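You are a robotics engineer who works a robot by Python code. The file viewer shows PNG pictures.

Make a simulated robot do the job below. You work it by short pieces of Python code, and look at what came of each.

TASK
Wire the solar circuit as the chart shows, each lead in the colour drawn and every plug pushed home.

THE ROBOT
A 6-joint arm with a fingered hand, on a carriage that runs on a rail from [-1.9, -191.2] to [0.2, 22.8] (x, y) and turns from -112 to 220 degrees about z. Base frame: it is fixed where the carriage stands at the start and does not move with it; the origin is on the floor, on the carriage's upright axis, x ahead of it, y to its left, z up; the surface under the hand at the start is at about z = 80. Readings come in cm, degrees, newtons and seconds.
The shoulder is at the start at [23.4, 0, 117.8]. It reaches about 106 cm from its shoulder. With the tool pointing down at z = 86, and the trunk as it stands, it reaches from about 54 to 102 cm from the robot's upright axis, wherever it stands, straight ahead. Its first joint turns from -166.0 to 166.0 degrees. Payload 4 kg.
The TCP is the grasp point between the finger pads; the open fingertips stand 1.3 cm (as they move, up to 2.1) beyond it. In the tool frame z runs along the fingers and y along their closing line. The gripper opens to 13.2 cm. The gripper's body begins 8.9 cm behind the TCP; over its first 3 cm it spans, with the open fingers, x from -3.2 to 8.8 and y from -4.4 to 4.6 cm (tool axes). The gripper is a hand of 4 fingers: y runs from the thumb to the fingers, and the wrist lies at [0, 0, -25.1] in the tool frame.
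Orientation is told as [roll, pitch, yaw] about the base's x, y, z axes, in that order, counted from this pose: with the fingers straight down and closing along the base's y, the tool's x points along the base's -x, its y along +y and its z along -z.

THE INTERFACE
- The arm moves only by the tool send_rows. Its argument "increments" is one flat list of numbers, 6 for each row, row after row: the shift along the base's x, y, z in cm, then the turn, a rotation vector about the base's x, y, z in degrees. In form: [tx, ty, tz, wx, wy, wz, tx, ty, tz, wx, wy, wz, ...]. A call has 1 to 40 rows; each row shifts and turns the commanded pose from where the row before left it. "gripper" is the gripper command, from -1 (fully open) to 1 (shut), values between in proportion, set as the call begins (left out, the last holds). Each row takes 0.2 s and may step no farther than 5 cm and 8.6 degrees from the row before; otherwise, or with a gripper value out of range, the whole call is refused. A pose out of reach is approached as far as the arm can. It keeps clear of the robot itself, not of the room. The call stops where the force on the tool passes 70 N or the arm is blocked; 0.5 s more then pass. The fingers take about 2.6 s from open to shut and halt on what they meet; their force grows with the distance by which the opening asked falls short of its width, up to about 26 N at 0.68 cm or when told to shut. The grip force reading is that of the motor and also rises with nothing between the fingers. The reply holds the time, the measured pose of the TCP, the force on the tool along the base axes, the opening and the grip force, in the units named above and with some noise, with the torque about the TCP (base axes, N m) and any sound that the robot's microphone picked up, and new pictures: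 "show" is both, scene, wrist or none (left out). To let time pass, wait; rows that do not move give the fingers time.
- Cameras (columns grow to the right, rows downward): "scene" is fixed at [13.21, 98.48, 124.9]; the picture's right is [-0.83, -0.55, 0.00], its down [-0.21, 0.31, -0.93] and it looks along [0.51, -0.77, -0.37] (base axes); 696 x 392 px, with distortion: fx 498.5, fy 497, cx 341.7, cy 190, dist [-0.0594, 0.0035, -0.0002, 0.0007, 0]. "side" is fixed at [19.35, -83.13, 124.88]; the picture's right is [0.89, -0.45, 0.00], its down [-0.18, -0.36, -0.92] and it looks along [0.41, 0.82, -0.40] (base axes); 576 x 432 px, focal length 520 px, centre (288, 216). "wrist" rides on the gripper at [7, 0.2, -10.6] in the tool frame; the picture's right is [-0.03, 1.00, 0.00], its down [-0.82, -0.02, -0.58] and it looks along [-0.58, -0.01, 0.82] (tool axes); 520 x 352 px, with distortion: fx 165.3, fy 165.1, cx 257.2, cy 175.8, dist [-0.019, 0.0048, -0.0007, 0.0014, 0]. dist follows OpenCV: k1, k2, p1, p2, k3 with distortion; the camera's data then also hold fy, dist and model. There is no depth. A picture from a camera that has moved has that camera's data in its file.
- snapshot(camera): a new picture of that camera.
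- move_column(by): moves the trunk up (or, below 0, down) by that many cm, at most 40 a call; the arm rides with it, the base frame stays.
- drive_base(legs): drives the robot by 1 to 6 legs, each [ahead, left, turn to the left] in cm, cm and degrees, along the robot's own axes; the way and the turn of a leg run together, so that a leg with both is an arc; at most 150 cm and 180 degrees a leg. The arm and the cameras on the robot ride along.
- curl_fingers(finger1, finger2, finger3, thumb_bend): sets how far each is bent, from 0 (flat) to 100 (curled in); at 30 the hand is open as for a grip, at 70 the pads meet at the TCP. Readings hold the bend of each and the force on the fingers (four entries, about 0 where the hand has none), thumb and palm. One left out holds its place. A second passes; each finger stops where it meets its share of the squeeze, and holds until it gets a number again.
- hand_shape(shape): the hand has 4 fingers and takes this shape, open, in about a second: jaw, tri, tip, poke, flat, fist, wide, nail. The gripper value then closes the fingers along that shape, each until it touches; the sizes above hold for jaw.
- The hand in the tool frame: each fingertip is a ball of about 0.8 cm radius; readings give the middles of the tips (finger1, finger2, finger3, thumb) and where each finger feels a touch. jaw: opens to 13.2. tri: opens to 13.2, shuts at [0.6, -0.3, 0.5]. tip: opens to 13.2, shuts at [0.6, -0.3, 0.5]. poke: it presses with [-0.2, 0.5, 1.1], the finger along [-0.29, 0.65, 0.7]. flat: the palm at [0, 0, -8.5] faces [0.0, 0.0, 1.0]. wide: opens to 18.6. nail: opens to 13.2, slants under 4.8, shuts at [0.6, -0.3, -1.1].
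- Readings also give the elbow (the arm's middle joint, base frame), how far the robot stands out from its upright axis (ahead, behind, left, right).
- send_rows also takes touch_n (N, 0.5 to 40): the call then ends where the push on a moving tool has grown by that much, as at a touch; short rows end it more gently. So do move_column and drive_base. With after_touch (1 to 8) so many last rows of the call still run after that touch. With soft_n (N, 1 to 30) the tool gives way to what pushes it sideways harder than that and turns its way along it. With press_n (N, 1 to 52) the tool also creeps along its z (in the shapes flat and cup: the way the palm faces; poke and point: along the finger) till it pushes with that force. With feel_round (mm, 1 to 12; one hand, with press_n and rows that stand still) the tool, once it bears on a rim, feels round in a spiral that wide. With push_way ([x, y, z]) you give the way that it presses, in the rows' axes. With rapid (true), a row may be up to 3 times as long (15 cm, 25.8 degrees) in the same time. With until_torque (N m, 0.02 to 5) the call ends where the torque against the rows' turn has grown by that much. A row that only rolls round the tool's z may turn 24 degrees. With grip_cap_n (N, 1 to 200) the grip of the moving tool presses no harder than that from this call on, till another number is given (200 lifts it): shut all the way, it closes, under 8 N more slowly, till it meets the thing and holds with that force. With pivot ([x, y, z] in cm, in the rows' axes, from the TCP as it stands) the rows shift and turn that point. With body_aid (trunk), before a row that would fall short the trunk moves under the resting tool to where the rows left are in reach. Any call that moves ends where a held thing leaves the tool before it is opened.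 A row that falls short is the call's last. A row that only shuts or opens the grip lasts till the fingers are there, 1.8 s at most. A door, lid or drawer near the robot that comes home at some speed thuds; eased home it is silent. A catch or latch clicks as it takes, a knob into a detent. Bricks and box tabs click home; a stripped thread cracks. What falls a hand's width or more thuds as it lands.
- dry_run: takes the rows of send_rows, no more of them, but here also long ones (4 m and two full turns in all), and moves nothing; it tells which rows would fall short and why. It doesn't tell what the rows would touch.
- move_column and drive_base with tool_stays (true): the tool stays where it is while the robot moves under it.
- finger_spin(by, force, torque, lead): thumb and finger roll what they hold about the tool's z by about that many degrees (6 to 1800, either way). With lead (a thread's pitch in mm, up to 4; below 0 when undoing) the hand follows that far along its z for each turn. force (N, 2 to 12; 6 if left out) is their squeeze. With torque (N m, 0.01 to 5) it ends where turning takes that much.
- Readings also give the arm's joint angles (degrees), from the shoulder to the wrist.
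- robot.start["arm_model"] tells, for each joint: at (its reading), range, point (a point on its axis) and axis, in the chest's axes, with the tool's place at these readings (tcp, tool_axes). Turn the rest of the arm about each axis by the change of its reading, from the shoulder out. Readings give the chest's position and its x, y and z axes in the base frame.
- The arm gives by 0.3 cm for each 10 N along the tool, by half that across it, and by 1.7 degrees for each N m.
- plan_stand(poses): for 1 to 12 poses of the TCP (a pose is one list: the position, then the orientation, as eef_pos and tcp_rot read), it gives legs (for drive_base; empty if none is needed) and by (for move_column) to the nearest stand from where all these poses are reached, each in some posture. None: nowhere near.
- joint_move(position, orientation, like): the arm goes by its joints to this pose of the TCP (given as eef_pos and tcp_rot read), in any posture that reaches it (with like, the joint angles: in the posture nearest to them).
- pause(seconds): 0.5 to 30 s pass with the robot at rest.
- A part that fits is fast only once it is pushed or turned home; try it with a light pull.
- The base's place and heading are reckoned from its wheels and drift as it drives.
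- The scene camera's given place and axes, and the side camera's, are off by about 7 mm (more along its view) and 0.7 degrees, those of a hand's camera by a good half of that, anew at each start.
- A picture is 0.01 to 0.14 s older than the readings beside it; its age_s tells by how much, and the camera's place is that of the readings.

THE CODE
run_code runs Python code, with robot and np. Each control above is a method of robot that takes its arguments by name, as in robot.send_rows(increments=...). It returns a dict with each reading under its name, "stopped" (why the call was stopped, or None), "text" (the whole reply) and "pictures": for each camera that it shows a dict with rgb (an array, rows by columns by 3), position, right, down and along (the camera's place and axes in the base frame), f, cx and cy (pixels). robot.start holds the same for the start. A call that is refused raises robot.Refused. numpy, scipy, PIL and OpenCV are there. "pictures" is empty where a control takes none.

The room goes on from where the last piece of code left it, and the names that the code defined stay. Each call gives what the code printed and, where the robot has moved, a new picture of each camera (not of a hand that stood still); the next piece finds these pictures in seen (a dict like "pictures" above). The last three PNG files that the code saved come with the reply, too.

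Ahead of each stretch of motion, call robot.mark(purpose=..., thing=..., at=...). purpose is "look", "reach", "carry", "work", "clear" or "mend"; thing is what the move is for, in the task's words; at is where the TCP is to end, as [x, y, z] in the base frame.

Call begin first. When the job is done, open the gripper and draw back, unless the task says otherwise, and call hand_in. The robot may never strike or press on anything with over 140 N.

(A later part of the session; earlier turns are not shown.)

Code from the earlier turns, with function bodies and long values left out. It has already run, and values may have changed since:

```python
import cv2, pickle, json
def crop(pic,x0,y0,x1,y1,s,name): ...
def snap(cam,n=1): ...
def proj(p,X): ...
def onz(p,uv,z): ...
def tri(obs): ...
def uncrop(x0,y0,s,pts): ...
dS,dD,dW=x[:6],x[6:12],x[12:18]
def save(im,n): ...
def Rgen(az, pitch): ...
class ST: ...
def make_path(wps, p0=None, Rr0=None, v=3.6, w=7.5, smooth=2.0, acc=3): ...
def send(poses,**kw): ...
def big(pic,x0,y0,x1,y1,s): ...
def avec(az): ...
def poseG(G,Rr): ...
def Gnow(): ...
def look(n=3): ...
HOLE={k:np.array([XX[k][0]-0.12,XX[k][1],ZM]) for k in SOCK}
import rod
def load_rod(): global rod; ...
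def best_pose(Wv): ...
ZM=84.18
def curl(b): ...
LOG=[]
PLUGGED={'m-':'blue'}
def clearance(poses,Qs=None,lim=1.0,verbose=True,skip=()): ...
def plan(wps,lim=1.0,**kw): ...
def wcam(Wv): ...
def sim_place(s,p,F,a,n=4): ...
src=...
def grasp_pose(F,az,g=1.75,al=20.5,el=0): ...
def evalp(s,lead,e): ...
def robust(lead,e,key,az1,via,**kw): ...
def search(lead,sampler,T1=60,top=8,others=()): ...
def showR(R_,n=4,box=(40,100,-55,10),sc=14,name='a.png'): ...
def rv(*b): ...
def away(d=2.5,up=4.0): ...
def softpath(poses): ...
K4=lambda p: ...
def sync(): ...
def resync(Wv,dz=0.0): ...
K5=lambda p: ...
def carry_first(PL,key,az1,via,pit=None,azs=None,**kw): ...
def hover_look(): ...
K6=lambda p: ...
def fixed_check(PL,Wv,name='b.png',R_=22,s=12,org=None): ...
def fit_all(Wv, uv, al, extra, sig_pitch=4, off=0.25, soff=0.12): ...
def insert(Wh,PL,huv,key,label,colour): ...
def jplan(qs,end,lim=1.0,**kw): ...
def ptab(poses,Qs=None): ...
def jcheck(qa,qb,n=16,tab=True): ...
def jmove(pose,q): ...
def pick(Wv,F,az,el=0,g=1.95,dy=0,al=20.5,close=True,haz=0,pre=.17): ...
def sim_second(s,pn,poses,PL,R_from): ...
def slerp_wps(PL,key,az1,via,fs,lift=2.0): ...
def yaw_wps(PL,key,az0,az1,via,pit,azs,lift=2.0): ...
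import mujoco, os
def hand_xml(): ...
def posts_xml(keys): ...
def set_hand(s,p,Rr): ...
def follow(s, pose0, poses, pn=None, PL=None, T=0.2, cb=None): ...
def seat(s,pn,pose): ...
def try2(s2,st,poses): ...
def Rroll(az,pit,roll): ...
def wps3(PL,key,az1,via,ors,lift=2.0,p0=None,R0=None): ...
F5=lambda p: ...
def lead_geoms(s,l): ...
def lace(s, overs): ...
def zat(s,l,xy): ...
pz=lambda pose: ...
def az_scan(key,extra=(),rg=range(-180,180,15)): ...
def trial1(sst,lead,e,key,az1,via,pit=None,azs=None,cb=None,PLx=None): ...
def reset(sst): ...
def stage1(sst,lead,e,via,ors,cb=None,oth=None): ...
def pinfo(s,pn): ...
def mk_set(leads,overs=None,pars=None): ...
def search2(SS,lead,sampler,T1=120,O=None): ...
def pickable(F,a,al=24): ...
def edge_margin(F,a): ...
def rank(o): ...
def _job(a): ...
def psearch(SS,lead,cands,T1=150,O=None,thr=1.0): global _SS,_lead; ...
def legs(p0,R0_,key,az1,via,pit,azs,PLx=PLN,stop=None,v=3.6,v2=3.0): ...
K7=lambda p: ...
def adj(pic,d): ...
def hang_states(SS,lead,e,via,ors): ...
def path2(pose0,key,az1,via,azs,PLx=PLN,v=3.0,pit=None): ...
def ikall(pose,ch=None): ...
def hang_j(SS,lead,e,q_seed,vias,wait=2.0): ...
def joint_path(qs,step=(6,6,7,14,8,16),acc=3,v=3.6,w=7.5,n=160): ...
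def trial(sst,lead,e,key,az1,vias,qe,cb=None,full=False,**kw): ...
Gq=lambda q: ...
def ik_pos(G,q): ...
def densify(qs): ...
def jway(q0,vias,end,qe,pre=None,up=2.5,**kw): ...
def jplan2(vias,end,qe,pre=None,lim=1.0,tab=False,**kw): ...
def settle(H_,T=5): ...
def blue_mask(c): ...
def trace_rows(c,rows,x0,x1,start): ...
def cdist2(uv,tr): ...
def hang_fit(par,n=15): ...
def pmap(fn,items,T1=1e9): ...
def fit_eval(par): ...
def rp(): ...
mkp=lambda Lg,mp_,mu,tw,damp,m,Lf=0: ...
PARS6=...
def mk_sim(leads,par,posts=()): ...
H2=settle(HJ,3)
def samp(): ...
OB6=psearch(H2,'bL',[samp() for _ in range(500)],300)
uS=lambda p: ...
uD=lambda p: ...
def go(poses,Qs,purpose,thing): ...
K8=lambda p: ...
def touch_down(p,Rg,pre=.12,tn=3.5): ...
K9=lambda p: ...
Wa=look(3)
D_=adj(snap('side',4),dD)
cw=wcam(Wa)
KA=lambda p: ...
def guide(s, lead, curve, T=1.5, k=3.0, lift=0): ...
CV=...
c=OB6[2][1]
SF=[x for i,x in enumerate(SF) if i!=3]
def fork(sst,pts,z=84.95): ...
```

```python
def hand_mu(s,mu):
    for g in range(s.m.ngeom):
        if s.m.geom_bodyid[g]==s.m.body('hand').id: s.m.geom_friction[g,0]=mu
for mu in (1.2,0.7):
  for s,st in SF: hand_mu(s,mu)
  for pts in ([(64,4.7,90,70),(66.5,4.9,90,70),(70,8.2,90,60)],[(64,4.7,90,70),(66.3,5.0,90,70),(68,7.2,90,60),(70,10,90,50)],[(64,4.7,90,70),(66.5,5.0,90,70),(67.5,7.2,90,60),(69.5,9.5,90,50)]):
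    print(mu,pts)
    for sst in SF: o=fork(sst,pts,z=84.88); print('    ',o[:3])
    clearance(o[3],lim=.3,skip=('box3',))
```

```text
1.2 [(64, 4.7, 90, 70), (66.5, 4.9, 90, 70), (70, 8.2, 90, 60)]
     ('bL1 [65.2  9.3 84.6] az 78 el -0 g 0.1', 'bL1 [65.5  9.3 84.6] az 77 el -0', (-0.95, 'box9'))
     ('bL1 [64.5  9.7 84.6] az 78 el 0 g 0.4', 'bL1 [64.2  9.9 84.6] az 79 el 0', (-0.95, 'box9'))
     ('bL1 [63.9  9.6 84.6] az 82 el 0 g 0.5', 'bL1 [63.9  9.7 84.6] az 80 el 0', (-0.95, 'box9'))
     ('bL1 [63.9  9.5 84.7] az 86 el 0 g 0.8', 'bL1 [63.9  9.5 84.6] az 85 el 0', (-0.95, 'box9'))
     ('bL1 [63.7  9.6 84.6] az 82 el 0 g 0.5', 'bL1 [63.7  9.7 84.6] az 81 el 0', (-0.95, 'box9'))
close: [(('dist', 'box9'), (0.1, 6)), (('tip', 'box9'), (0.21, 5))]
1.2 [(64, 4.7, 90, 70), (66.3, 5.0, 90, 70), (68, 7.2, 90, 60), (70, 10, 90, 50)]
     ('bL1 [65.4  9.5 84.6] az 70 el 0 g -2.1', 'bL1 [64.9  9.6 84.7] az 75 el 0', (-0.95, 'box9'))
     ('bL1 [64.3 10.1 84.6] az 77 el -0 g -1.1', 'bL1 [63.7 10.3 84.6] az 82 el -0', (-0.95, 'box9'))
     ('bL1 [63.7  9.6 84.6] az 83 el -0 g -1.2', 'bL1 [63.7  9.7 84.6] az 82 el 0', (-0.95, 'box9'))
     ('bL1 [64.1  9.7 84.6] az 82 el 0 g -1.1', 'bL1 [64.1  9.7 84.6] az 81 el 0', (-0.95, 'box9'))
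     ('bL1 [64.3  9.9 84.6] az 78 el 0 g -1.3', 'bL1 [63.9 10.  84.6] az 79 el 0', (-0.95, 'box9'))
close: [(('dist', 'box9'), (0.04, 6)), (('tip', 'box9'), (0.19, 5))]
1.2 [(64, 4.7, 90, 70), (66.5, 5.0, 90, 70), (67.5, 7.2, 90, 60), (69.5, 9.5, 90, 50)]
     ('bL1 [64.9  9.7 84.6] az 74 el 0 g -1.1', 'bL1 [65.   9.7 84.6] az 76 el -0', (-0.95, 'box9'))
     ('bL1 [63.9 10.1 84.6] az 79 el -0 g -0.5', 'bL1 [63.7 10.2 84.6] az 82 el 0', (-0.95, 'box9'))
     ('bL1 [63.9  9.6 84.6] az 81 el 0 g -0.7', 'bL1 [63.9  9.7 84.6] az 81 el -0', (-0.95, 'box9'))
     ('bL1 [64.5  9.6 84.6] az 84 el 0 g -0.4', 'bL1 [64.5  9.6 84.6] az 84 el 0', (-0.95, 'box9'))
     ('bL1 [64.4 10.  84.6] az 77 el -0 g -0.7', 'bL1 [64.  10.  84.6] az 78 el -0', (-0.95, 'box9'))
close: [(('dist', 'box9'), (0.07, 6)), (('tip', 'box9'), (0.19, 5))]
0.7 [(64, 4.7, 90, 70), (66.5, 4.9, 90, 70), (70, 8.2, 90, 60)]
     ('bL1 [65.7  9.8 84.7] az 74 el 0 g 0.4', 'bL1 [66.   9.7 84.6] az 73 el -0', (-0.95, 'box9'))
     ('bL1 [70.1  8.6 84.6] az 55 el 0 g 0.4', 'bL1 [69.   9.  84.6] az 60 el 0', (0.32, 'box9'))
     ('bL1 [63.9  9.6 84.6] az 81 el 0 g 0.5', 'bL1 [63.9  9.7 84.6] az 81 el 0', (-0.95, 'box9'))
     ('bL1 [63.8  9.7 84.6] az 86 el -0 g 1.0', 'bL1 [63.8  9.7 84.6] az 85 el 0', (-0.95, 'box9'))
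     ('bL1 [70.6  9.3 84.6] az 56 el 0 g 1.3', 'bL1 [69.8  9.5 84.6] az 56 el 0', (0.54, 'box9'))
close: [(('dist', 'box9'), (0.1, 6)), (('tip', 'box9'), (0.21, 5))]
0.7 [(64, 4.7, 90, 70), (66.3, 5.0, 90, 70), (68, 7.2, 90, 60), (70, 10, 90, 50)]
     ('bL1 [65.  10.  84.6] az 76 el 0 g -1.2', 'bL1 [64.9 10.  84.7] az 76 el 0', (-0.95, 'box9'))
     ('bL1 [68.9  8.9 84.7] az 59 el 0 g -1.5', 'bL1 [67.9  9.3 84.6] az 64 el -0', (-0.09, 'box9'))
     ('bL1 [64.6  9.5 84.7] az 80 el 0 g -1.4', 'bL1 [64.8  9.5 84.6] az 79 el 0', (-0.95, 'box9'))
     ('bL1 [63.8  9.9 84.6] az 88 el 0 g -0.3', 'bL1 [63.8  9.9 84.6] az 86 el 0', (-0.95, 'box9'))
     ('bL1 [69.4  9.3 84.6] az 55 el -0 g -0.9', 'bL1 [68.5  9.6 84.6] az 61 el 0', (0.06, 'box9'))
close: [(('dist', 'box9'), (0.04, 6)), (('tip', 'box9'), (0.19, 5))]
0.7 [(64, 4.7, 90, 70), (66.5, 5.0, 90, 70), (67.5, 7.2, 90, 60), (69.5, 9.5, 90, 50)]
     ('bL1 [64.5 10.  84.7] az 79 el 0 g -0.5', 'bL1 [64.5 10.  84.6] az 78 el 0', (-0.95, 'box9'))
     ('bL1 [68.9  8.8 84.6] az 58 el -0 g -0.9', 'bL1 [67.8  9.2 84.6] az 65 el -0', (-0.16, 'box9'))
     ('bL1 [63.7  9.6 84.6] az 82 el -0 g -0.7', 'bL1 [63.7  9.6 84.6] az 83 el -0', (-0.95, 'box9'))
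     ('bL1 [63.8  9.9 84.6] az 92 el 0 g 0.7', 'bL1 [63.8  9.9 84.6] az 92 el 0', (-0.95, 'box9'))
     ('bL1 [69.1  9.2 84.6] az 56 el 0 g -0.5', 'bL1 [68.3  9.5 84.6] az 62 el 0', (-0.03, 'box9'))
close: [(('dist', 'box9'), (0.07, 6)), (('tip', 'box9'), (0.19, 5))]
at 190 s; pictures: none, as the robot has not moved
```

```python
src=src.replace("""        s.m=mujoco.MjModel""","""            for i in (1,2,n-3,n-2):
                x+=f'<body name="m{k}c{i}" mocap="true"/>'
                eq+=f'<weld name="w{k}c{i}" body1="m{k}c{i}" body2="{k}c{i}" relpose="0 0 0 1 0 0 0" active="false" solref="0.008 1" solimp="0.999 0.999 0.001" torquescale="1"/>'
        s.m=mujoco.MjModel""") if 'c{i}" mocap' not in src else src
_B=list(rod.BOXES); load_rod(); rod.BOXES[:]=_B
def holdc(s,p,on=True):
    i=s.m.body('m'+p).mocapid[0]; b=s.d.body(p); s.d.mocap_pos[i]=b.xpos; s.d.mocap_quat[i]=b.xquat; s.d.eq_active[s.m.equality('w'+p).id]=on
SG=[]
for (s0,st),par in zip(SF,[p for i,p in enumerate(PARS6) if i!=3]):
    s0.set(st); s=mk_sim(['bL'],par,[k for k in PLUGGED if k!='lamp+']); s.d.qpos[:]=s0.d.qpos; mujoco.mj_forward(s.m,s.d); s.hold('bL0'); s.wait(.3); SG.append((s,s.state()))
print(s.curve('bL')[-5:].round(1))
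def relay(sst,pts,cb=None,v=2.0):
    s=reset(sst); G0=np.array([63.2,.65,84.5]); p0=poseG(G0,Rgen(90,90)); holdc(s,'bLc12')
    poses=make_path([poseG(g,Rgen(a,p)) for *g,a,p in pts],*p0,v=v,w=6,smooth=1.2); follow(s,p0,poses,'bLc12',cb=cb); s.wait(.4); a=pinfo(s,'bL1')
    holdc(s,'bLc12',False); s.wait(.3); set_hand(s,[0,0,200],np.eye(3)); s.wait(.7); F,a_=s.plug('bL1')
    return a,pinfo(s,'bL1'),pickable(F,a_)[2],s.curve('bL')[8].round(0),len(poses)
for pts in ([(63.2,2,95,90,90),(68,11,94.5,80,90),(67.5,7,88,70,90),(66,4.5,85.3,70,90)],[(63.2,2,95,90,90),(68.5,12,94.5,80,90),(68,9,88.5,70,90),(66.5,6.5,85.3,70,90)],[(62,2,95,90,90),(52,12,95,100,90),(52,9,88.5,105,90),(53,5.5,85.3,105,90)],[(63.2,1,89,90,90),(67,7,90,80,90),(67,6,85.3,70,90)]):
    print(pts)
    for sst in SG: print('    ',relay(sst,pts))
```

```text
[[64.3 -3.8 84.4]
 [65.4 -1.4 84.5]
 [66.6  1.  84.6]
 [68.   3.2 84.6]
 [70.8  7.4 84.6]]
[(63.2, 2, 95, 90, 90), (68, 11, 94.5, 80, 90), (67.5, 7, 88, 70, 90), (66, 4.5, 85.3, 70, 90)]
     ('bL1 [69.  12.2 84.6] az 67 el -5', 'bL1 [68.9 12.  84.6] az 62 el -0', (0.32, 'box9'), array([64., -8., 86.]), 19)
     ('bL1 [69.2 12.6 84.6] az 65 el -6', 'bL1 [68.3 13.  84.6] az 58 el 0', (0.65, 'box9'), array([63., -7., 86.]), 19)
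     ('bL1 [69.1 12.7 84.6] az 68 el -6', 'bL1 [69.2 12.6 84.6] az 55 el -0', (0.63, 'box9'), array([64., -7., 86.]), 19)
     ('bL1 [69.2 12.5 84.6] az 69 el -5', 'bL1 [69.3 12.4 84.6] az 58 el -0', (0.43, 'box9'), array([63., -7., 87.]), 19)
     ('bL1 [74.5  6.6 84.5] az 29 el -9', 'bL1 [73.6  6.8 84.6] az 43 el -0', (2.58, 'box9'), array([ 63., -11.,  86.]), 19)
[(63.2, 2, 95, 90, 90), (68.5, 12, 94.5, 80, 90), (68, 9, 88.5, 70, 90), (66.5, 6.5, 85.3, 70, 90)]
     ('bL1 [69.6 14.2 84.6] az 66 el -5', 'bL1 [69.6 14.  84.6] az 59 el 0', (1.13, 'box9'), array([64., -6., 86.]), 19)
     ('bL1 [69.5 14.8 84.6] az 68 el -6', 'bL1 [68.5 14.  84.6] az 59 el -0', (1.16, 'box9'), array([63., -6., 86.]), 19)
     ('bL1 [69.6 14.7 84.6] az 68 el -6', 'bL1 [69.6 14.6 84.6] az 61 el 0', (1.26, 'box9'), array([64., -5., 86.]), 19)
     ('bL1 [69.7 14.5 84.6] az 69 el -5', 'bL1 [69.7 14.4 84.7] az 63 el 0', (1.07, 'box9'), array([63., -5., 86.]), 19)
     ('bL1 [75.   8.7 84.3] az 30 el -12', 'bL1 [78.1  7.4 80.9] az 35 el -30', (-0.86, 'box3'), array([65., -7., 87.]), 19)
[(62, 2, 95, 90, 90), (52, 12, 95, 100, 90), (52, 9, 88.5, 105, 90), (53, 5.5, 85.3, 105, 90)]
     ('bL1 [51.1 13.6 84.6] az 100 el -5', 'bL1 [50.7 13.8 84.6] az 93 el -0', (0.73, 'box9'), array([61., -2., 85.]), 21)
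     ('bL1 [51.  14.  84.6] az 100 el -6', 'bL1 [49.6 14.  84.6] az 104 el -0', (0.76, 'box9'), array([61., -3., 83.]), 21)
     ('bL1 [51.  14.1 84.6] az 101 el -6', 'bL1 [50.9 14.  84.6] az 92 el -0', (0.68, 'box9'), array([61., -2., 83.]), 21)
     ('bL1 [51.2 13.9 84.6] az 102 el -5', 'bL1 [51.2 13.8 84.6] az 92 el -0', (0.52, 'box9'), array([61., -2., 83.]), 21)
     ('bL1 [56.7 12.7 84.7] az 86 el -15', 'bL1 [57.  12.6 84.7] az 84 el -15', (-0.28, 'box9'), array([61., -7., 85.]), 21)
[(63.2, 1, 89, 90, 90), (67, 7, 90, 80, 90), (67, 6, 85.3, 70, 90)]
     ('bL1 [67.7 14.2 84.6] az 92 el -5', 'bL1 [68.1 14.  84.6] az 64 el 0', (0.77, 'box9'), array([64., -6., 86.]), 11)
     ('bL1 [69.3 14.5 84.6] az 75 el -6', 'bL1 [68.6 13.6 84.6] az 58 el -0', (0.94, 'box9'), array([63., -6., 86.]), 11)
     ('bL1 [68.6 14.6 84.6] az 84 el -6', 'bL1 [69.  14.5 84.6] az 65 el 0', (0.94, 'box9'), array([64., -6., 86.]), 11)
     ('bL1 [66.1 14.1 84.6] az 113 el -5', 'bL1 [66.6 14.1 84.7] az 83 el 0', (0.15, 'box9'), array([63., -7., 86.]), 11)
     ('bL1 [75.5  8.  83.9] az 28 el -18', 'bL1 [77.4  6.  80.9] az 44 el -30', (-0.95, 'box3'), array([64., -9., 87.]), 11)
at 190 s; pictures: none, as the robot has not moved
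```

```python
resync(Wa,0); ST.cR=Rgen(90,97)
hp=poseG([63.2,0.65,86.9],Rgen(90,90)); poses=plan([(ST.cp+[0,-.5,2.2],ST.cR),(hp[0]+[0,.5,.6],hp[1]),hp],v=2.2,lim=1.0,smooth=1.2); softpath(poses)
r=go(poses,None,'mend','cable of the blue lead, to lift its plug clear of the heatsink')
if r: curl(64); Wv=look(); crop(Wv,215,105,305,215,10,'a.png')
```

```text
rows 9 q end [ 20.38  62.28  98.4   -0.    19.32 -20.38] margin [143.62  51.7   48.35 145.3   92.32 151.62] max step [2.45 1.26 1.47 3.57 1.07 5.78]
close: [(('tip', 'box3'), (0.83, 0)), (('dist', 'box3'), (0.87, 0))]
soft [28, 27, 26, 24, 23, 21, 19, 18, 18]
dry: every row is in reach
fingertips at the last pose, as now bent (base frame): [[64.9, 4.2, 88.7], [63.6, 0.6, 87.1], [62.6, 0.6, 87.1], [61.1, 4.2, 88.5]]
t 192.4 stop None pos [63.15, 2.36, 87.34] rot [0.4, 0.1, -89.4] F [0.3, -0.4, -0.5] w 2.3 g 0.0 ff [0.0, 0.0, 0.0, 0.0, 0.1, 0.0] q [20.8, 62.1, 0.0, 98.8, 0.8, 18.7, -22.1]
   err [-0.05 -0.09 -0.06] [ 0.1 -0.4  0.6]
curl 64 bend [70.0, 64.0, 64.0, 51.0] ff [0.1, 0.1, 0.1, 0.0, 0.1, 0.0] F [0.41, 0.12, 0.07] [[1.79, 1.7, -1.34], [-1.77, 1.82, 0.51], [-1.77, -1.7, 0.51], [1.87, -2.0, -1.12]] None None
at 193 s; pictures: scene, wrist, side, a.png
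```

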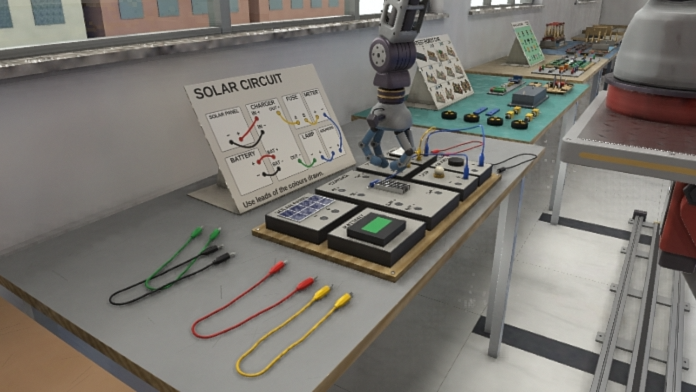

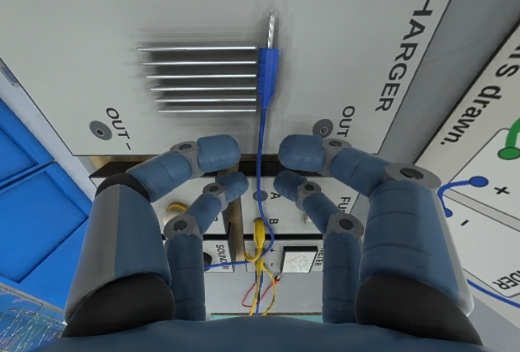

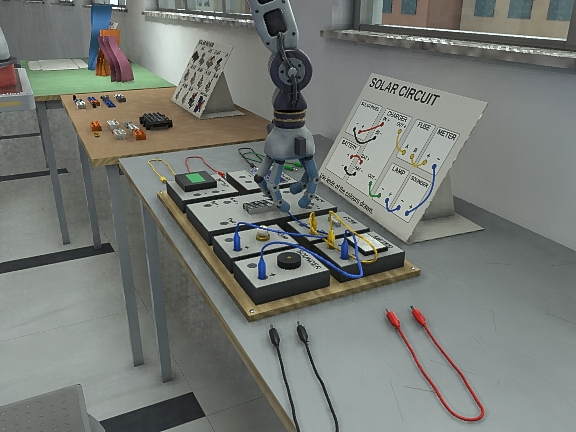

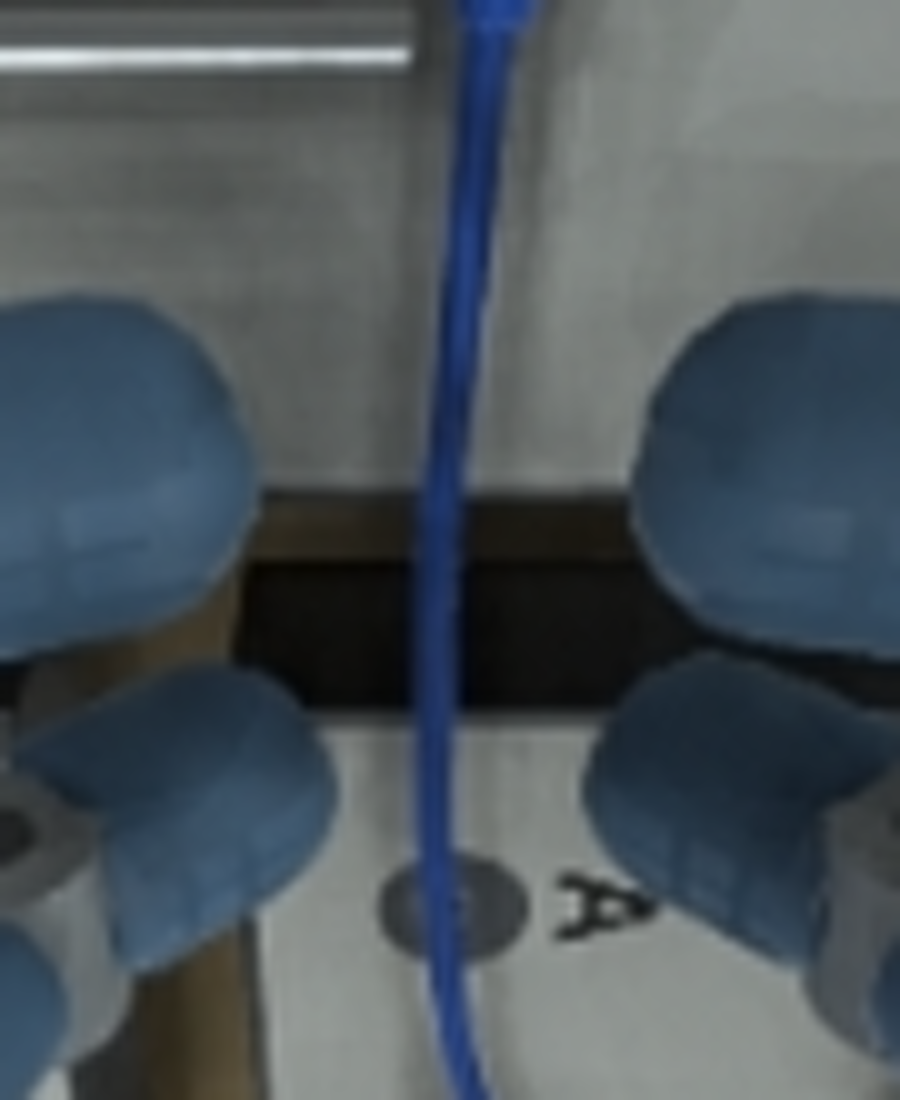

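```python
cw=wcam(Wv); K10=lambda p: uncrop(215,105,10,p)
e1,e2=[onz(cw,K10(p),ZM)[0] for p in ((520,492),(520,716))]; print(e1,e2,'fA',onz(cw,K10((454,909)),ZM)[0],HOLE['fA'])
D_=adj(snap('side',3),dD); im=big(D_,270,195,320,235,16)
for z,col in ((84.4,(255,0,0)),(84.9,(255,255,0))):
    P=np.array([onz(cw,K10(p),z)[0] for p in ((460,300),(442,500),(436,600),(434,800))]); print(z,P[2])
    for u in (proj(D_,P)-[270,195]+.5)*16-.5: cv2.circle(im,tuple(map(int,u)),3,col,-1)
save(im,'d.png')
gy=(e1[1]+e2[1])/2; gx=onz(cw,K10((436,600)),84.5)[0][0]
off=ST.cp-best_pose(Wv)[0]; p=poseG([gx,gy,84.5],ST.cR)[0]+off
robot.mark(purpose='mend',thing='cable of the blue lead, to lift its plug clear of the heatsink',at=[float(x) for x in p])
r=send(make_path([(p+[0,0,1],ST.cR),(p,ST.cR)],v=.6,acc=2,smooth=.4),touch_n=4); print(Gnow(),r.get('touch'))
Wa=look(2); ims=[big(Wa,225,135,305,225,9)]
if not r['stopped']: curl(72); Wa=look(2); ims.append(big(Wa,225,135,305,225,9))
save(np.hstack(ims),'a.png')
```

```text
[63.71  1.88 84.18] [63.75 -0.56 84.18] fA [63.1  -3.06 84.18] [62.97 -3.1  84.18]
84.4 [62.95  0.91 84.4 ]
84.9 [62.95  1.22 84.9 ]
t 194.9 stop None pos [62.98, 2.56, 84.93] rot [0.4, 0.1, -89.4] F [0.0, -0.7, -0.6] w 2.3 g 0.1 ff [0.0, 0.0, 0.0, 0.1, 0.0, 0.0] q [20.8, 65.2, 0.0, 97.4, 0.7, 17.2, -21.9]
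   err [-0.01  0.05 -0.02] [ 0.1 -0.4  0.6]
[63.    0.76 84.43] None
curl 72 bend [70.0, 70.0, 70.0, 51.0] ff [0.1, 0.1, 0.0, 0.0, 0.1, 0.0] F [-0.2, -0.2, 0.09] [[1.79, 1.7, -1.34], [-1.82, 0.91, 0.37], [-1.82, -0.76, 0.36], [1.87, -2.0, -1.12]] None None
at 196 s; pictures: scene, wrist, side, d.png, a.png
```

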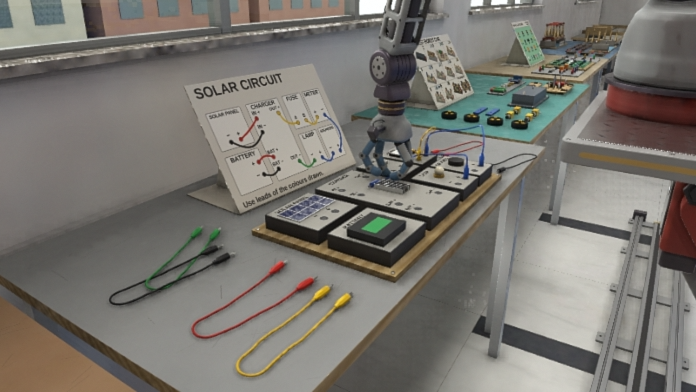

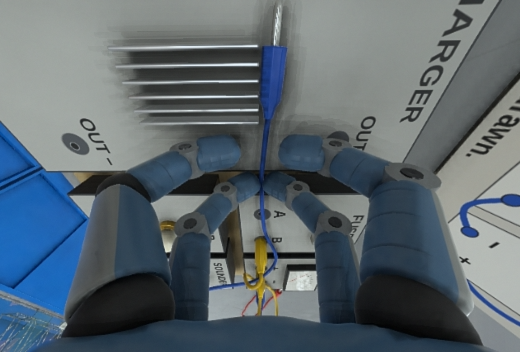

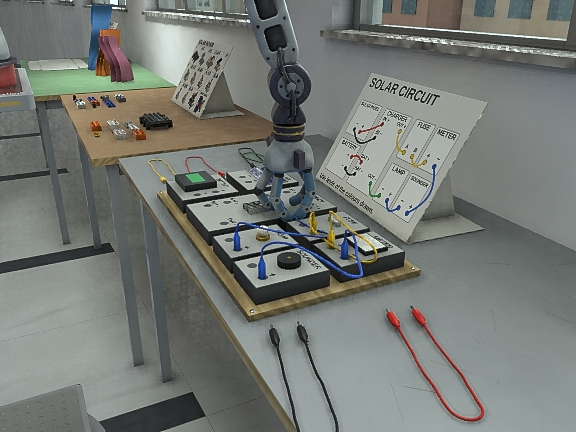

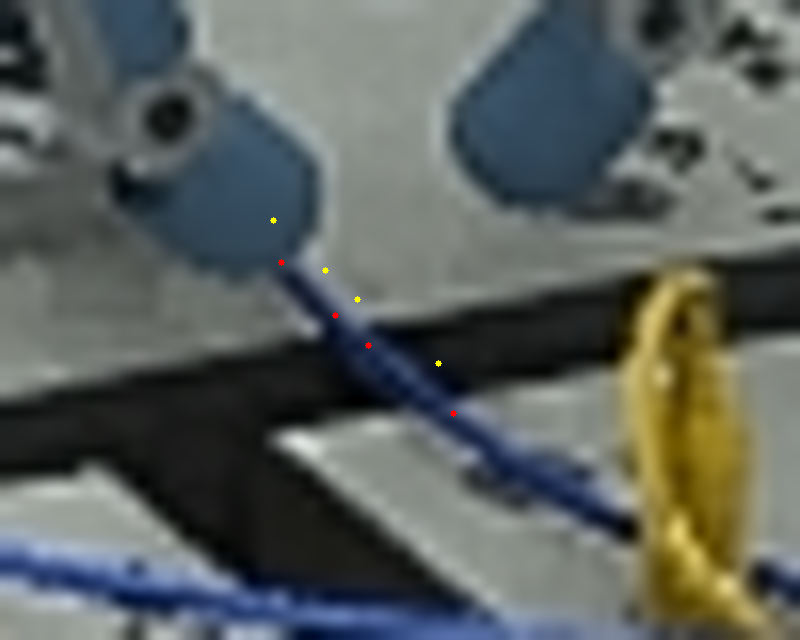

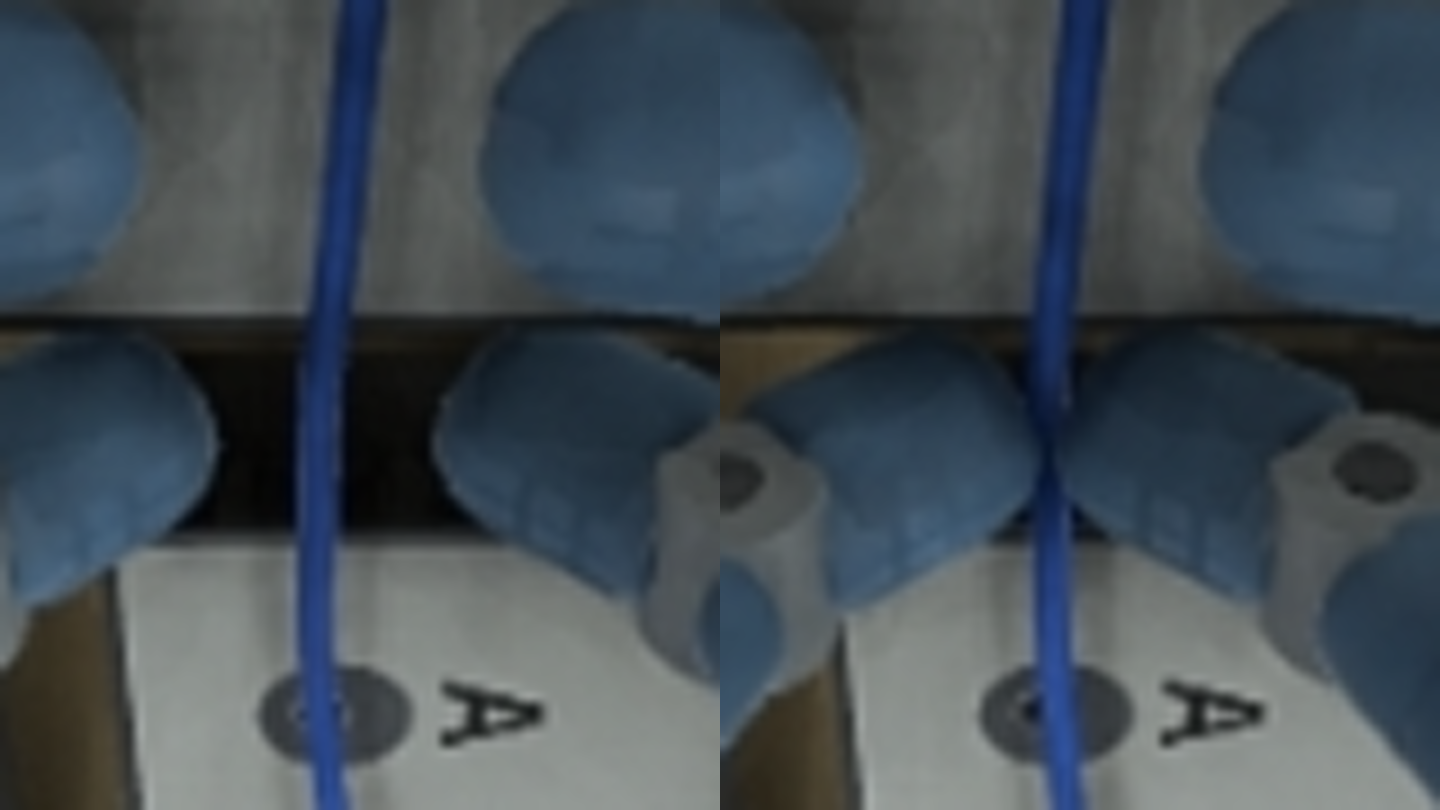

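```python
print(LOG[-1]['grip_force'],LOG[-1]['width'])
r=curl(74); print(r['grip_force']); W1=look(2)
if True:
    robot.mark(purpose='mend',thing='blue lead, lifted by its cable',at=[float(x) for x in ST.cp+[0,0,2.5]])
    r=send(make_path([(ST.cp+[0,0,2.5],ST.cR)],v=1.0,acc=2)); print(r.get('touch'),r['fingertips']); W2=look(2)
save(np.hstack([big(w,225,135,305,225,9) for w in (W1,W2)]),'a.png'); crop(snap('side',2),250,175,340,245,10,'d.png')
```

```text
0.0 2.32
curl 74 bend [70.0, 70.0, 70.0, 51.0] ff [0.0, 0.0, 0.0, 0.0, 0.0, 0.1] F [-0.03, 0.34, -0.11] [[1.79, 1.7, -1.34], [-1.77, 0.83, 0.44], [-1.86, -0.8, 0.36], [1.87, -2.0, -1.12]] None None
0.0
t 197.9 stop None pos [62.82, 2.51, 87.56] rot [0.4, 0.1, -89.4] F [-0.4, 0.4, 0.5] w 2.32 g 0.1 ff [0.0, 0.1, 0.1, 0.1, 0.0, 0.1] q [20.8, 61.9, 0.0, 99.5, 0.7, 18.3, -21.8]
   err [-0.17  0.    0.11] [ 0.1 -0.4  0.6]
None [[1.79, 1.7, -1.34], [-1.77, 0.83, 0.44], [-1.86, -0.8, 0.36], [1.87, -2.0, -1.12]]
at 198 s; pictures: scene, wrist, side, a.png, d.png
```

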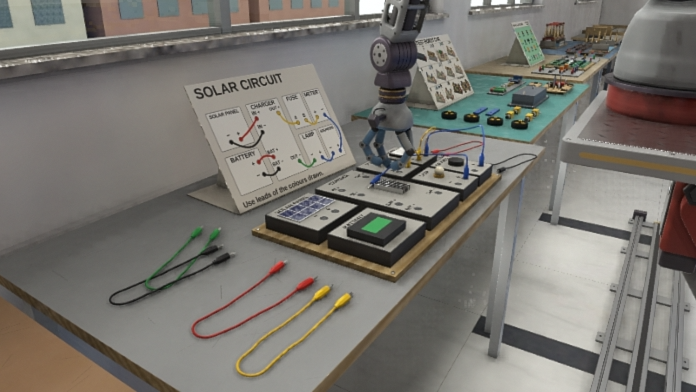

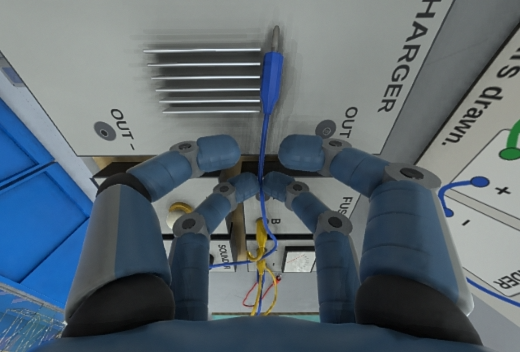

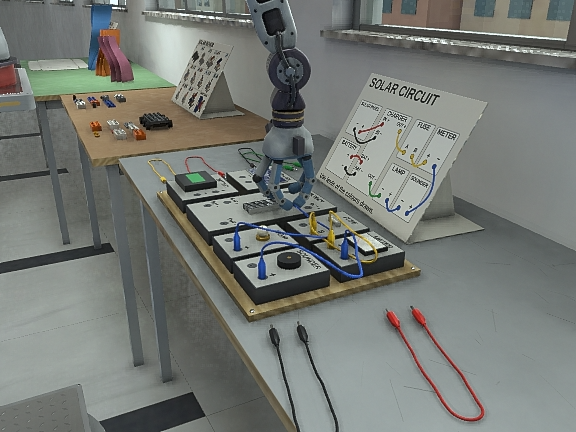

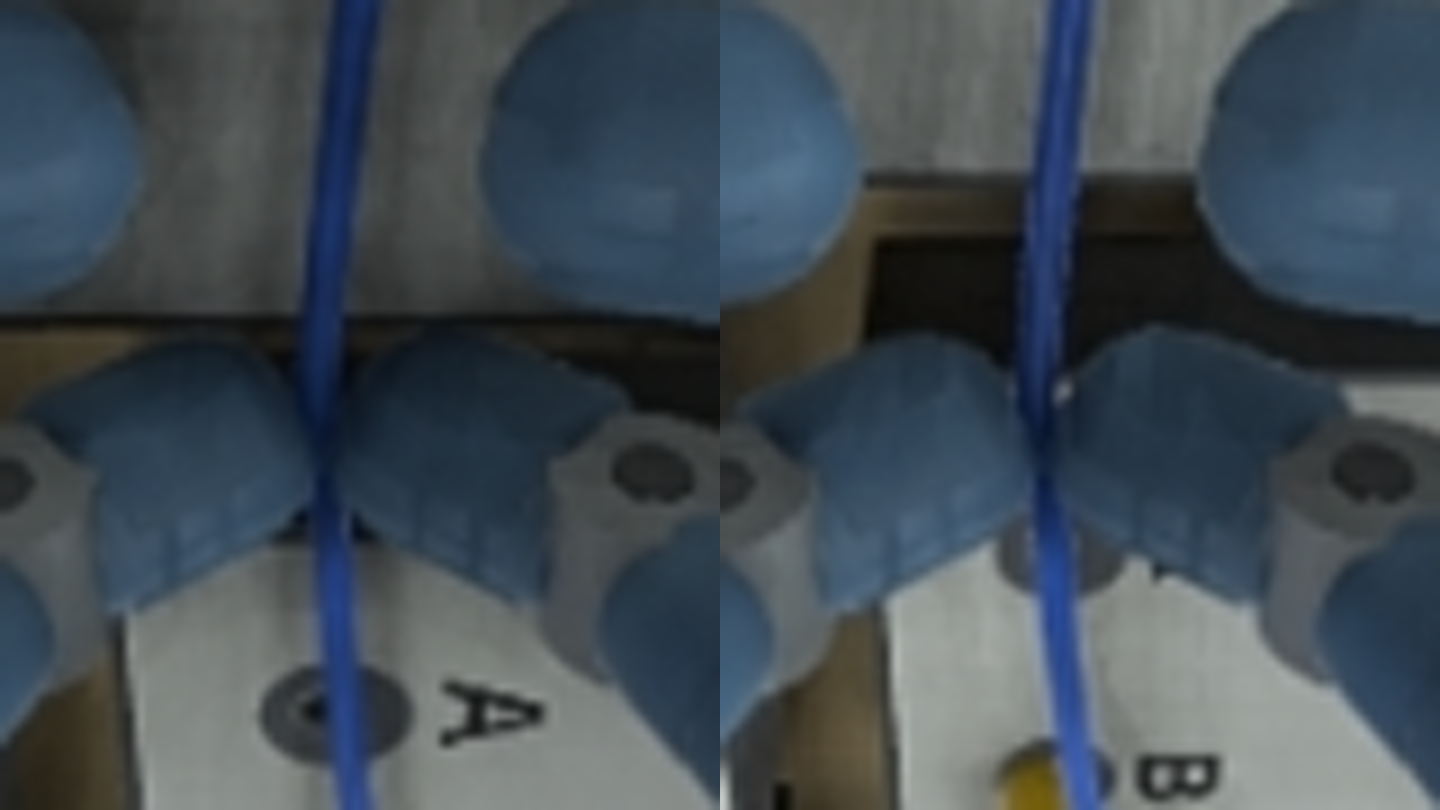

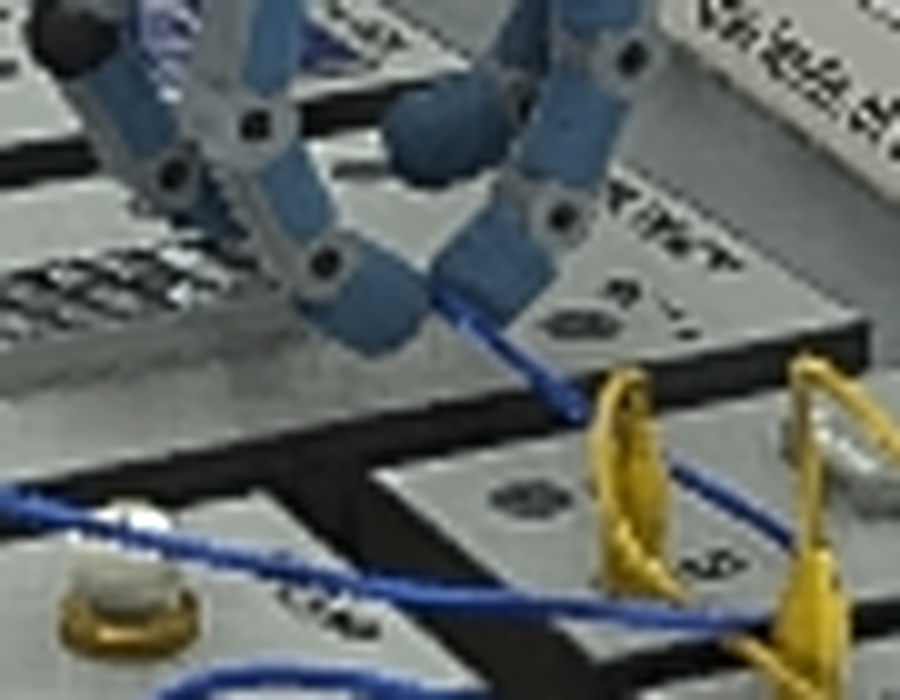

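```python
poses=plan([poseG([63.5,1.2,94],Rgen(90,90)),poseG([68.3,11,94.5],Rgen(78,90))],v=1.8,w=6,smooth=1.5)
r=go(poses,None,'mend','blue plug, carried by its cable to the open part of the charger')
S_=adj(snap('scene',2),dS); D_=adj(snap('side',2),dD); crop(S_,300,90,500,220,6,'s.png'); crop(D_,210,130,390,290,6,'d.png')
```

```text
rows 13 q end [ 8.94 55.2  96.74 -0.   28.07  3.07] margin [143.2   56.1   45.53 163.3   86.93 150.2 ] max step [1.62 1.92 0.94 0.7  1.21 3.41]
close: []
dry: every row is in reach
fingertips at the last pose, as now bent (base frame): [[70.7, 14.1, 96.3], [69.0, 10.8, 94.6], [67.4, 11.1, 94.7], [66.9, 14.9, 96.1]]
t 200.8 stop None pos [68.58, 12.88, 95.01] rot [0.0, 0.0, -101.3] F [-0.1, -0.3, -0.5] w 2.3 g 0.1 ff [0.0, 0.0, 0.0, 0.0, 0.1, 0.0] q [9.1, 55.1, 0.0, 97.1, -0.1, 27.7, 2.4]
   err [-0.09  0.12  0.01] [-0.   0.   0.7]
at 201 s; pictures: scene, wrist, side, s.png, d.png
```

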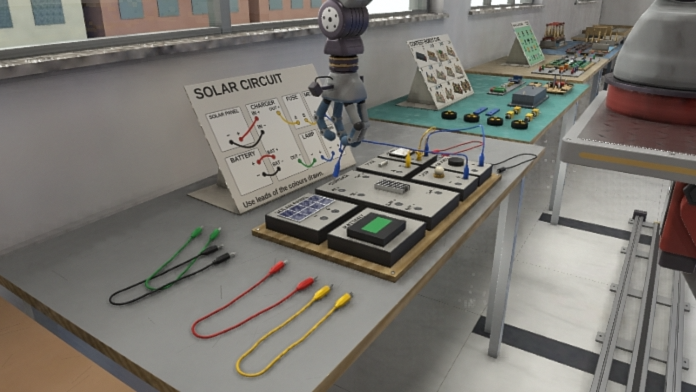

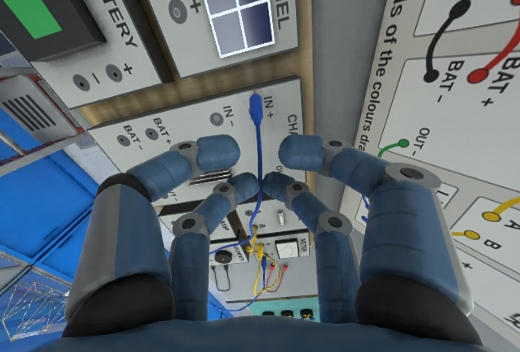

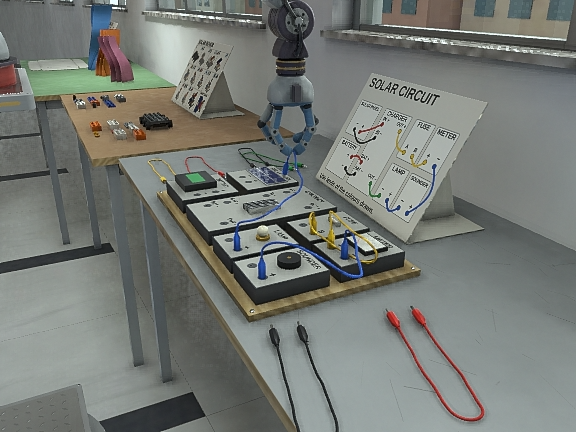

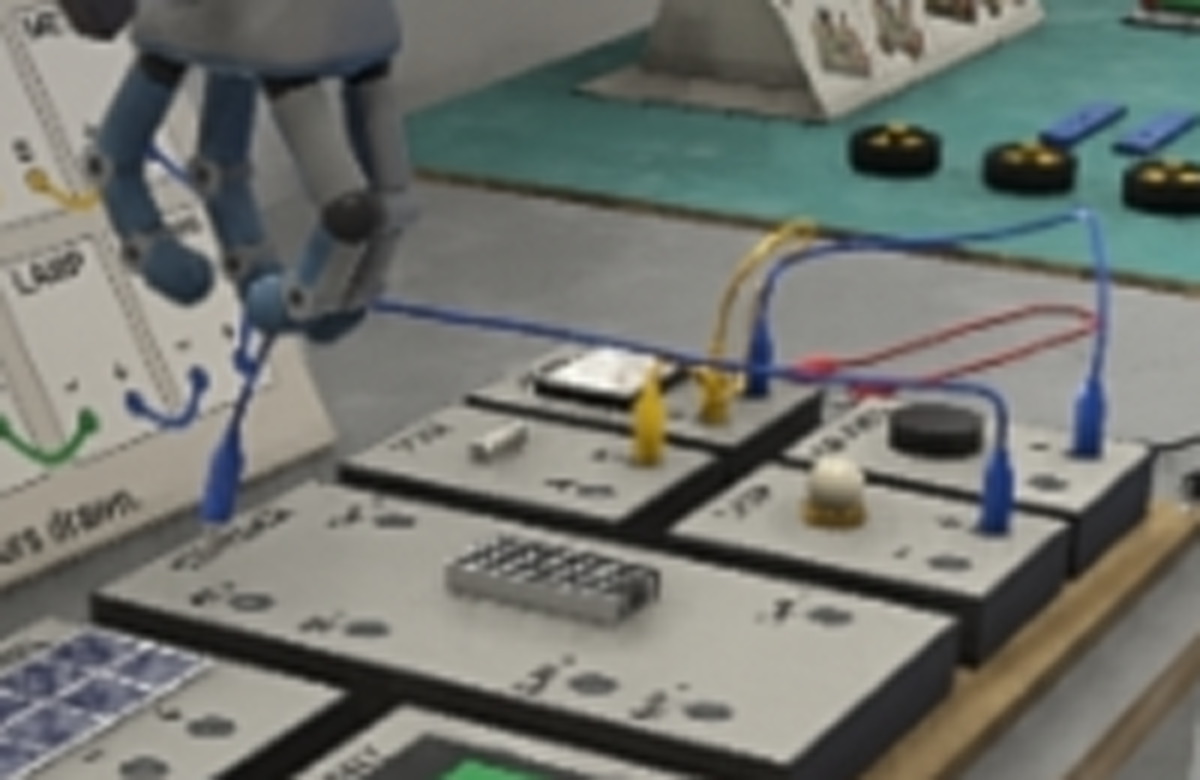

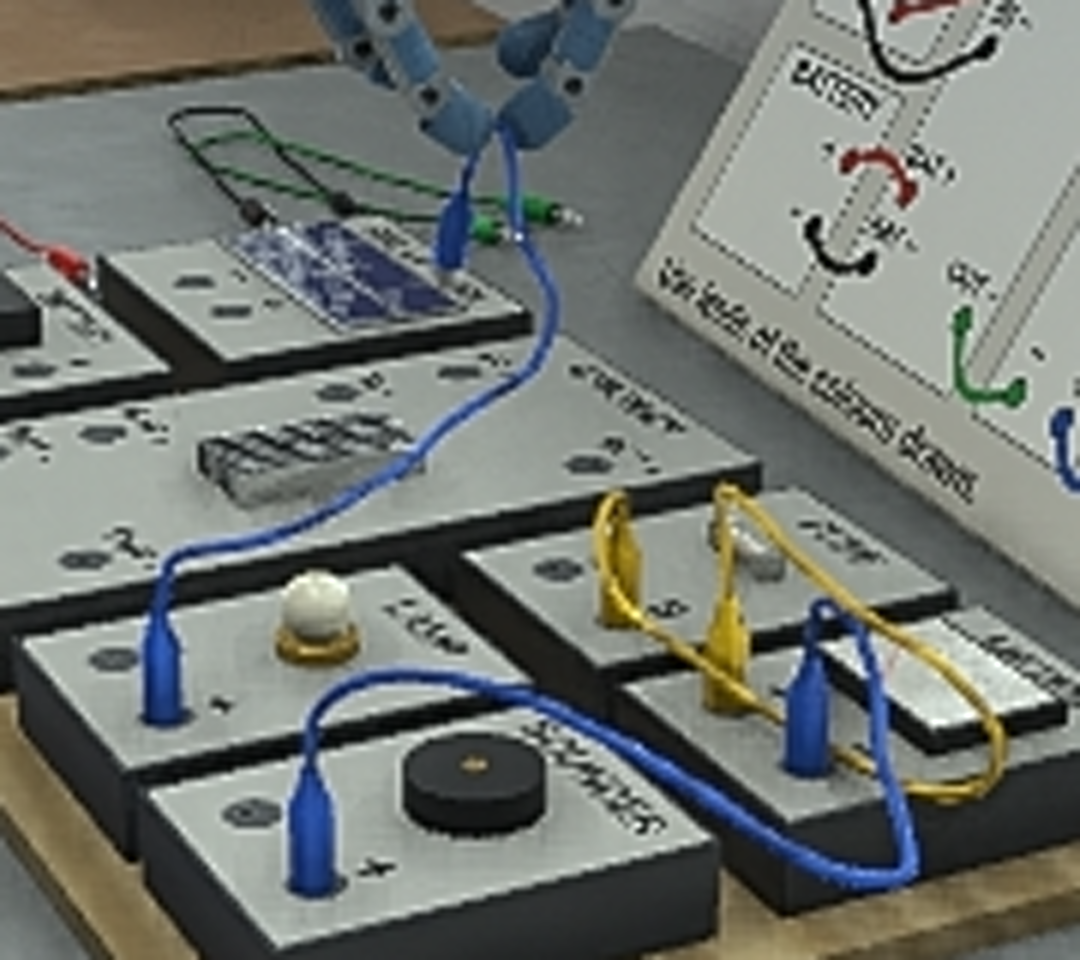

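```python
print(tri([(S_,uncrop(300,90,6,(214,520))),(D_,uncrop(210,130,6,(448,268)))]))
poses=plan([poseG([68.1,9.8,91.5],Rgen(74,90)),poseG([67.6,8.0,88],Rgen(71,90)),poseG([66.7,6.3,85.45],Rgen(70,90))],v=1.4,w=6,smooth=1.2,lim=.5)
r=go(poses,None,'mend','blue plug, laid on the open part of the charger')
Wa=look(2); crop(Wa,190,0,340,220,5,'a.png')
```

```text
(array([68.62, 15.87, 87.76]), [array([0.21, 0.35]), array([ 0.2 , -0.34])])
rows 10 q end [13.82 65.44 92.74 -0.   21.83  6.18] margin [150.18  52.56  49.9  163.9   87.22 165.27] max step [0.72 1.38 0.6  0.1  0.81 1.03]
close: []
dry: every row is in reach
fingertips at the last pose, as now bent (base frame): [[69.5, 9.1, 87.3], [67.4, 6.0, 85.6], [65.8, 6.5, 85.6], [65.9, 10.3, 87.1]]
t 203.4 stop None pos [67.21, 8.03, 85.95] rot [0.2, 0.2, -109.3] F [-0.1, 0.0, 0.8] w 2.3 g 0.1 ff [0.1, 0.1, 0.0, 0.1, 0.0, 0.0] q [14.1, 65.3, 0.0, 93.1, 0.3, 21.4, 5.0]
   err [-0.11  0.04  0.  ] [ 0.12 -0.26  0.7 ]
at 203 s; pictures: scene, wrist, side, a.png
```

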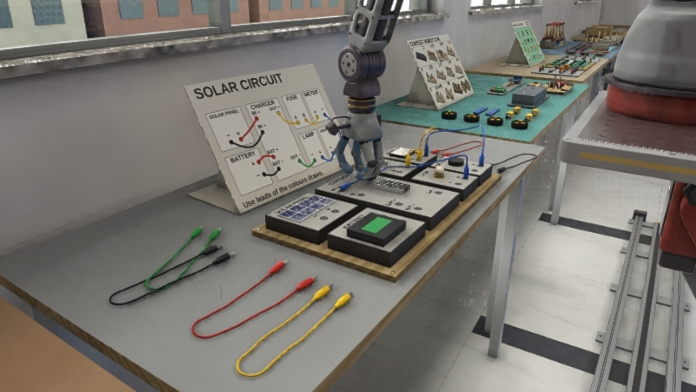

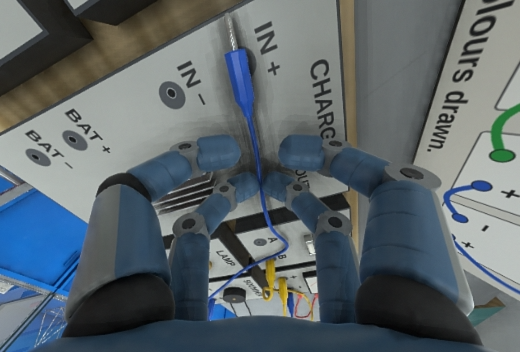

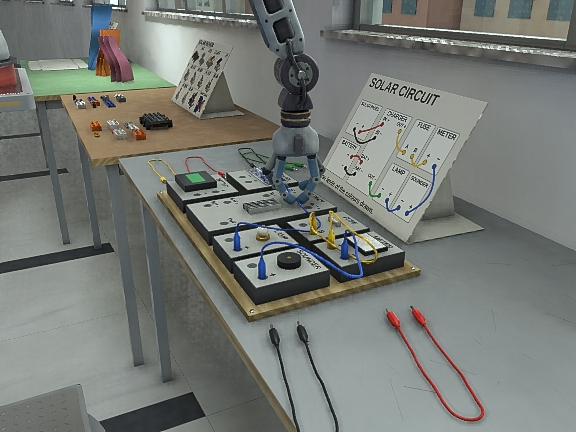

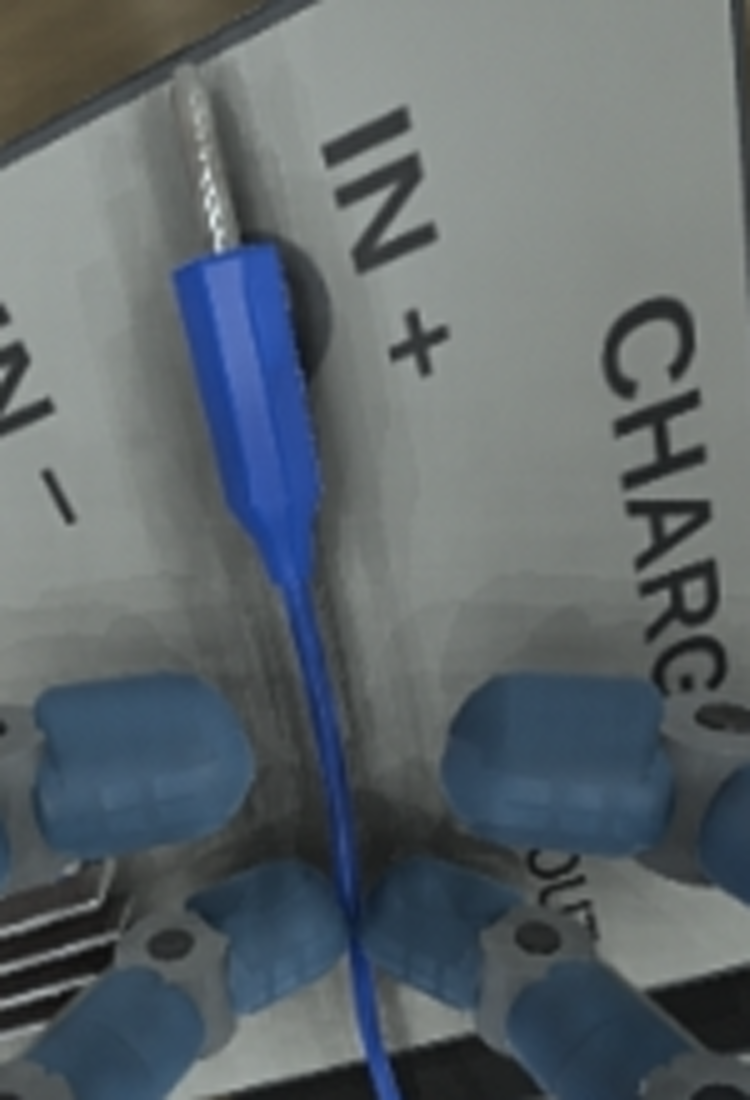

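```python
robot.mark(purpose='clear',thing='cable of the blue lead',at=[float(x) for x in ST.cp])
curl(64); Wa=look(3); crop(Wa,190,0,340,220,5,'a.png')
```

```text
curl 64 bend [70.0, 64.0, 64.0, 50.0] ff [0.1, 0.0, 0.0, 0.1, 0.1, 0.0] F [-0.2, 0.19, 0.18] [[1.79, 1.7, -1.34], [-1.78, 1.85, 0.55], [-1.87, -1.73, 0.53], [1.87, -2.0, -1.12]] None None
at 204 s; pictures: scene, wrist, side, a.png
```

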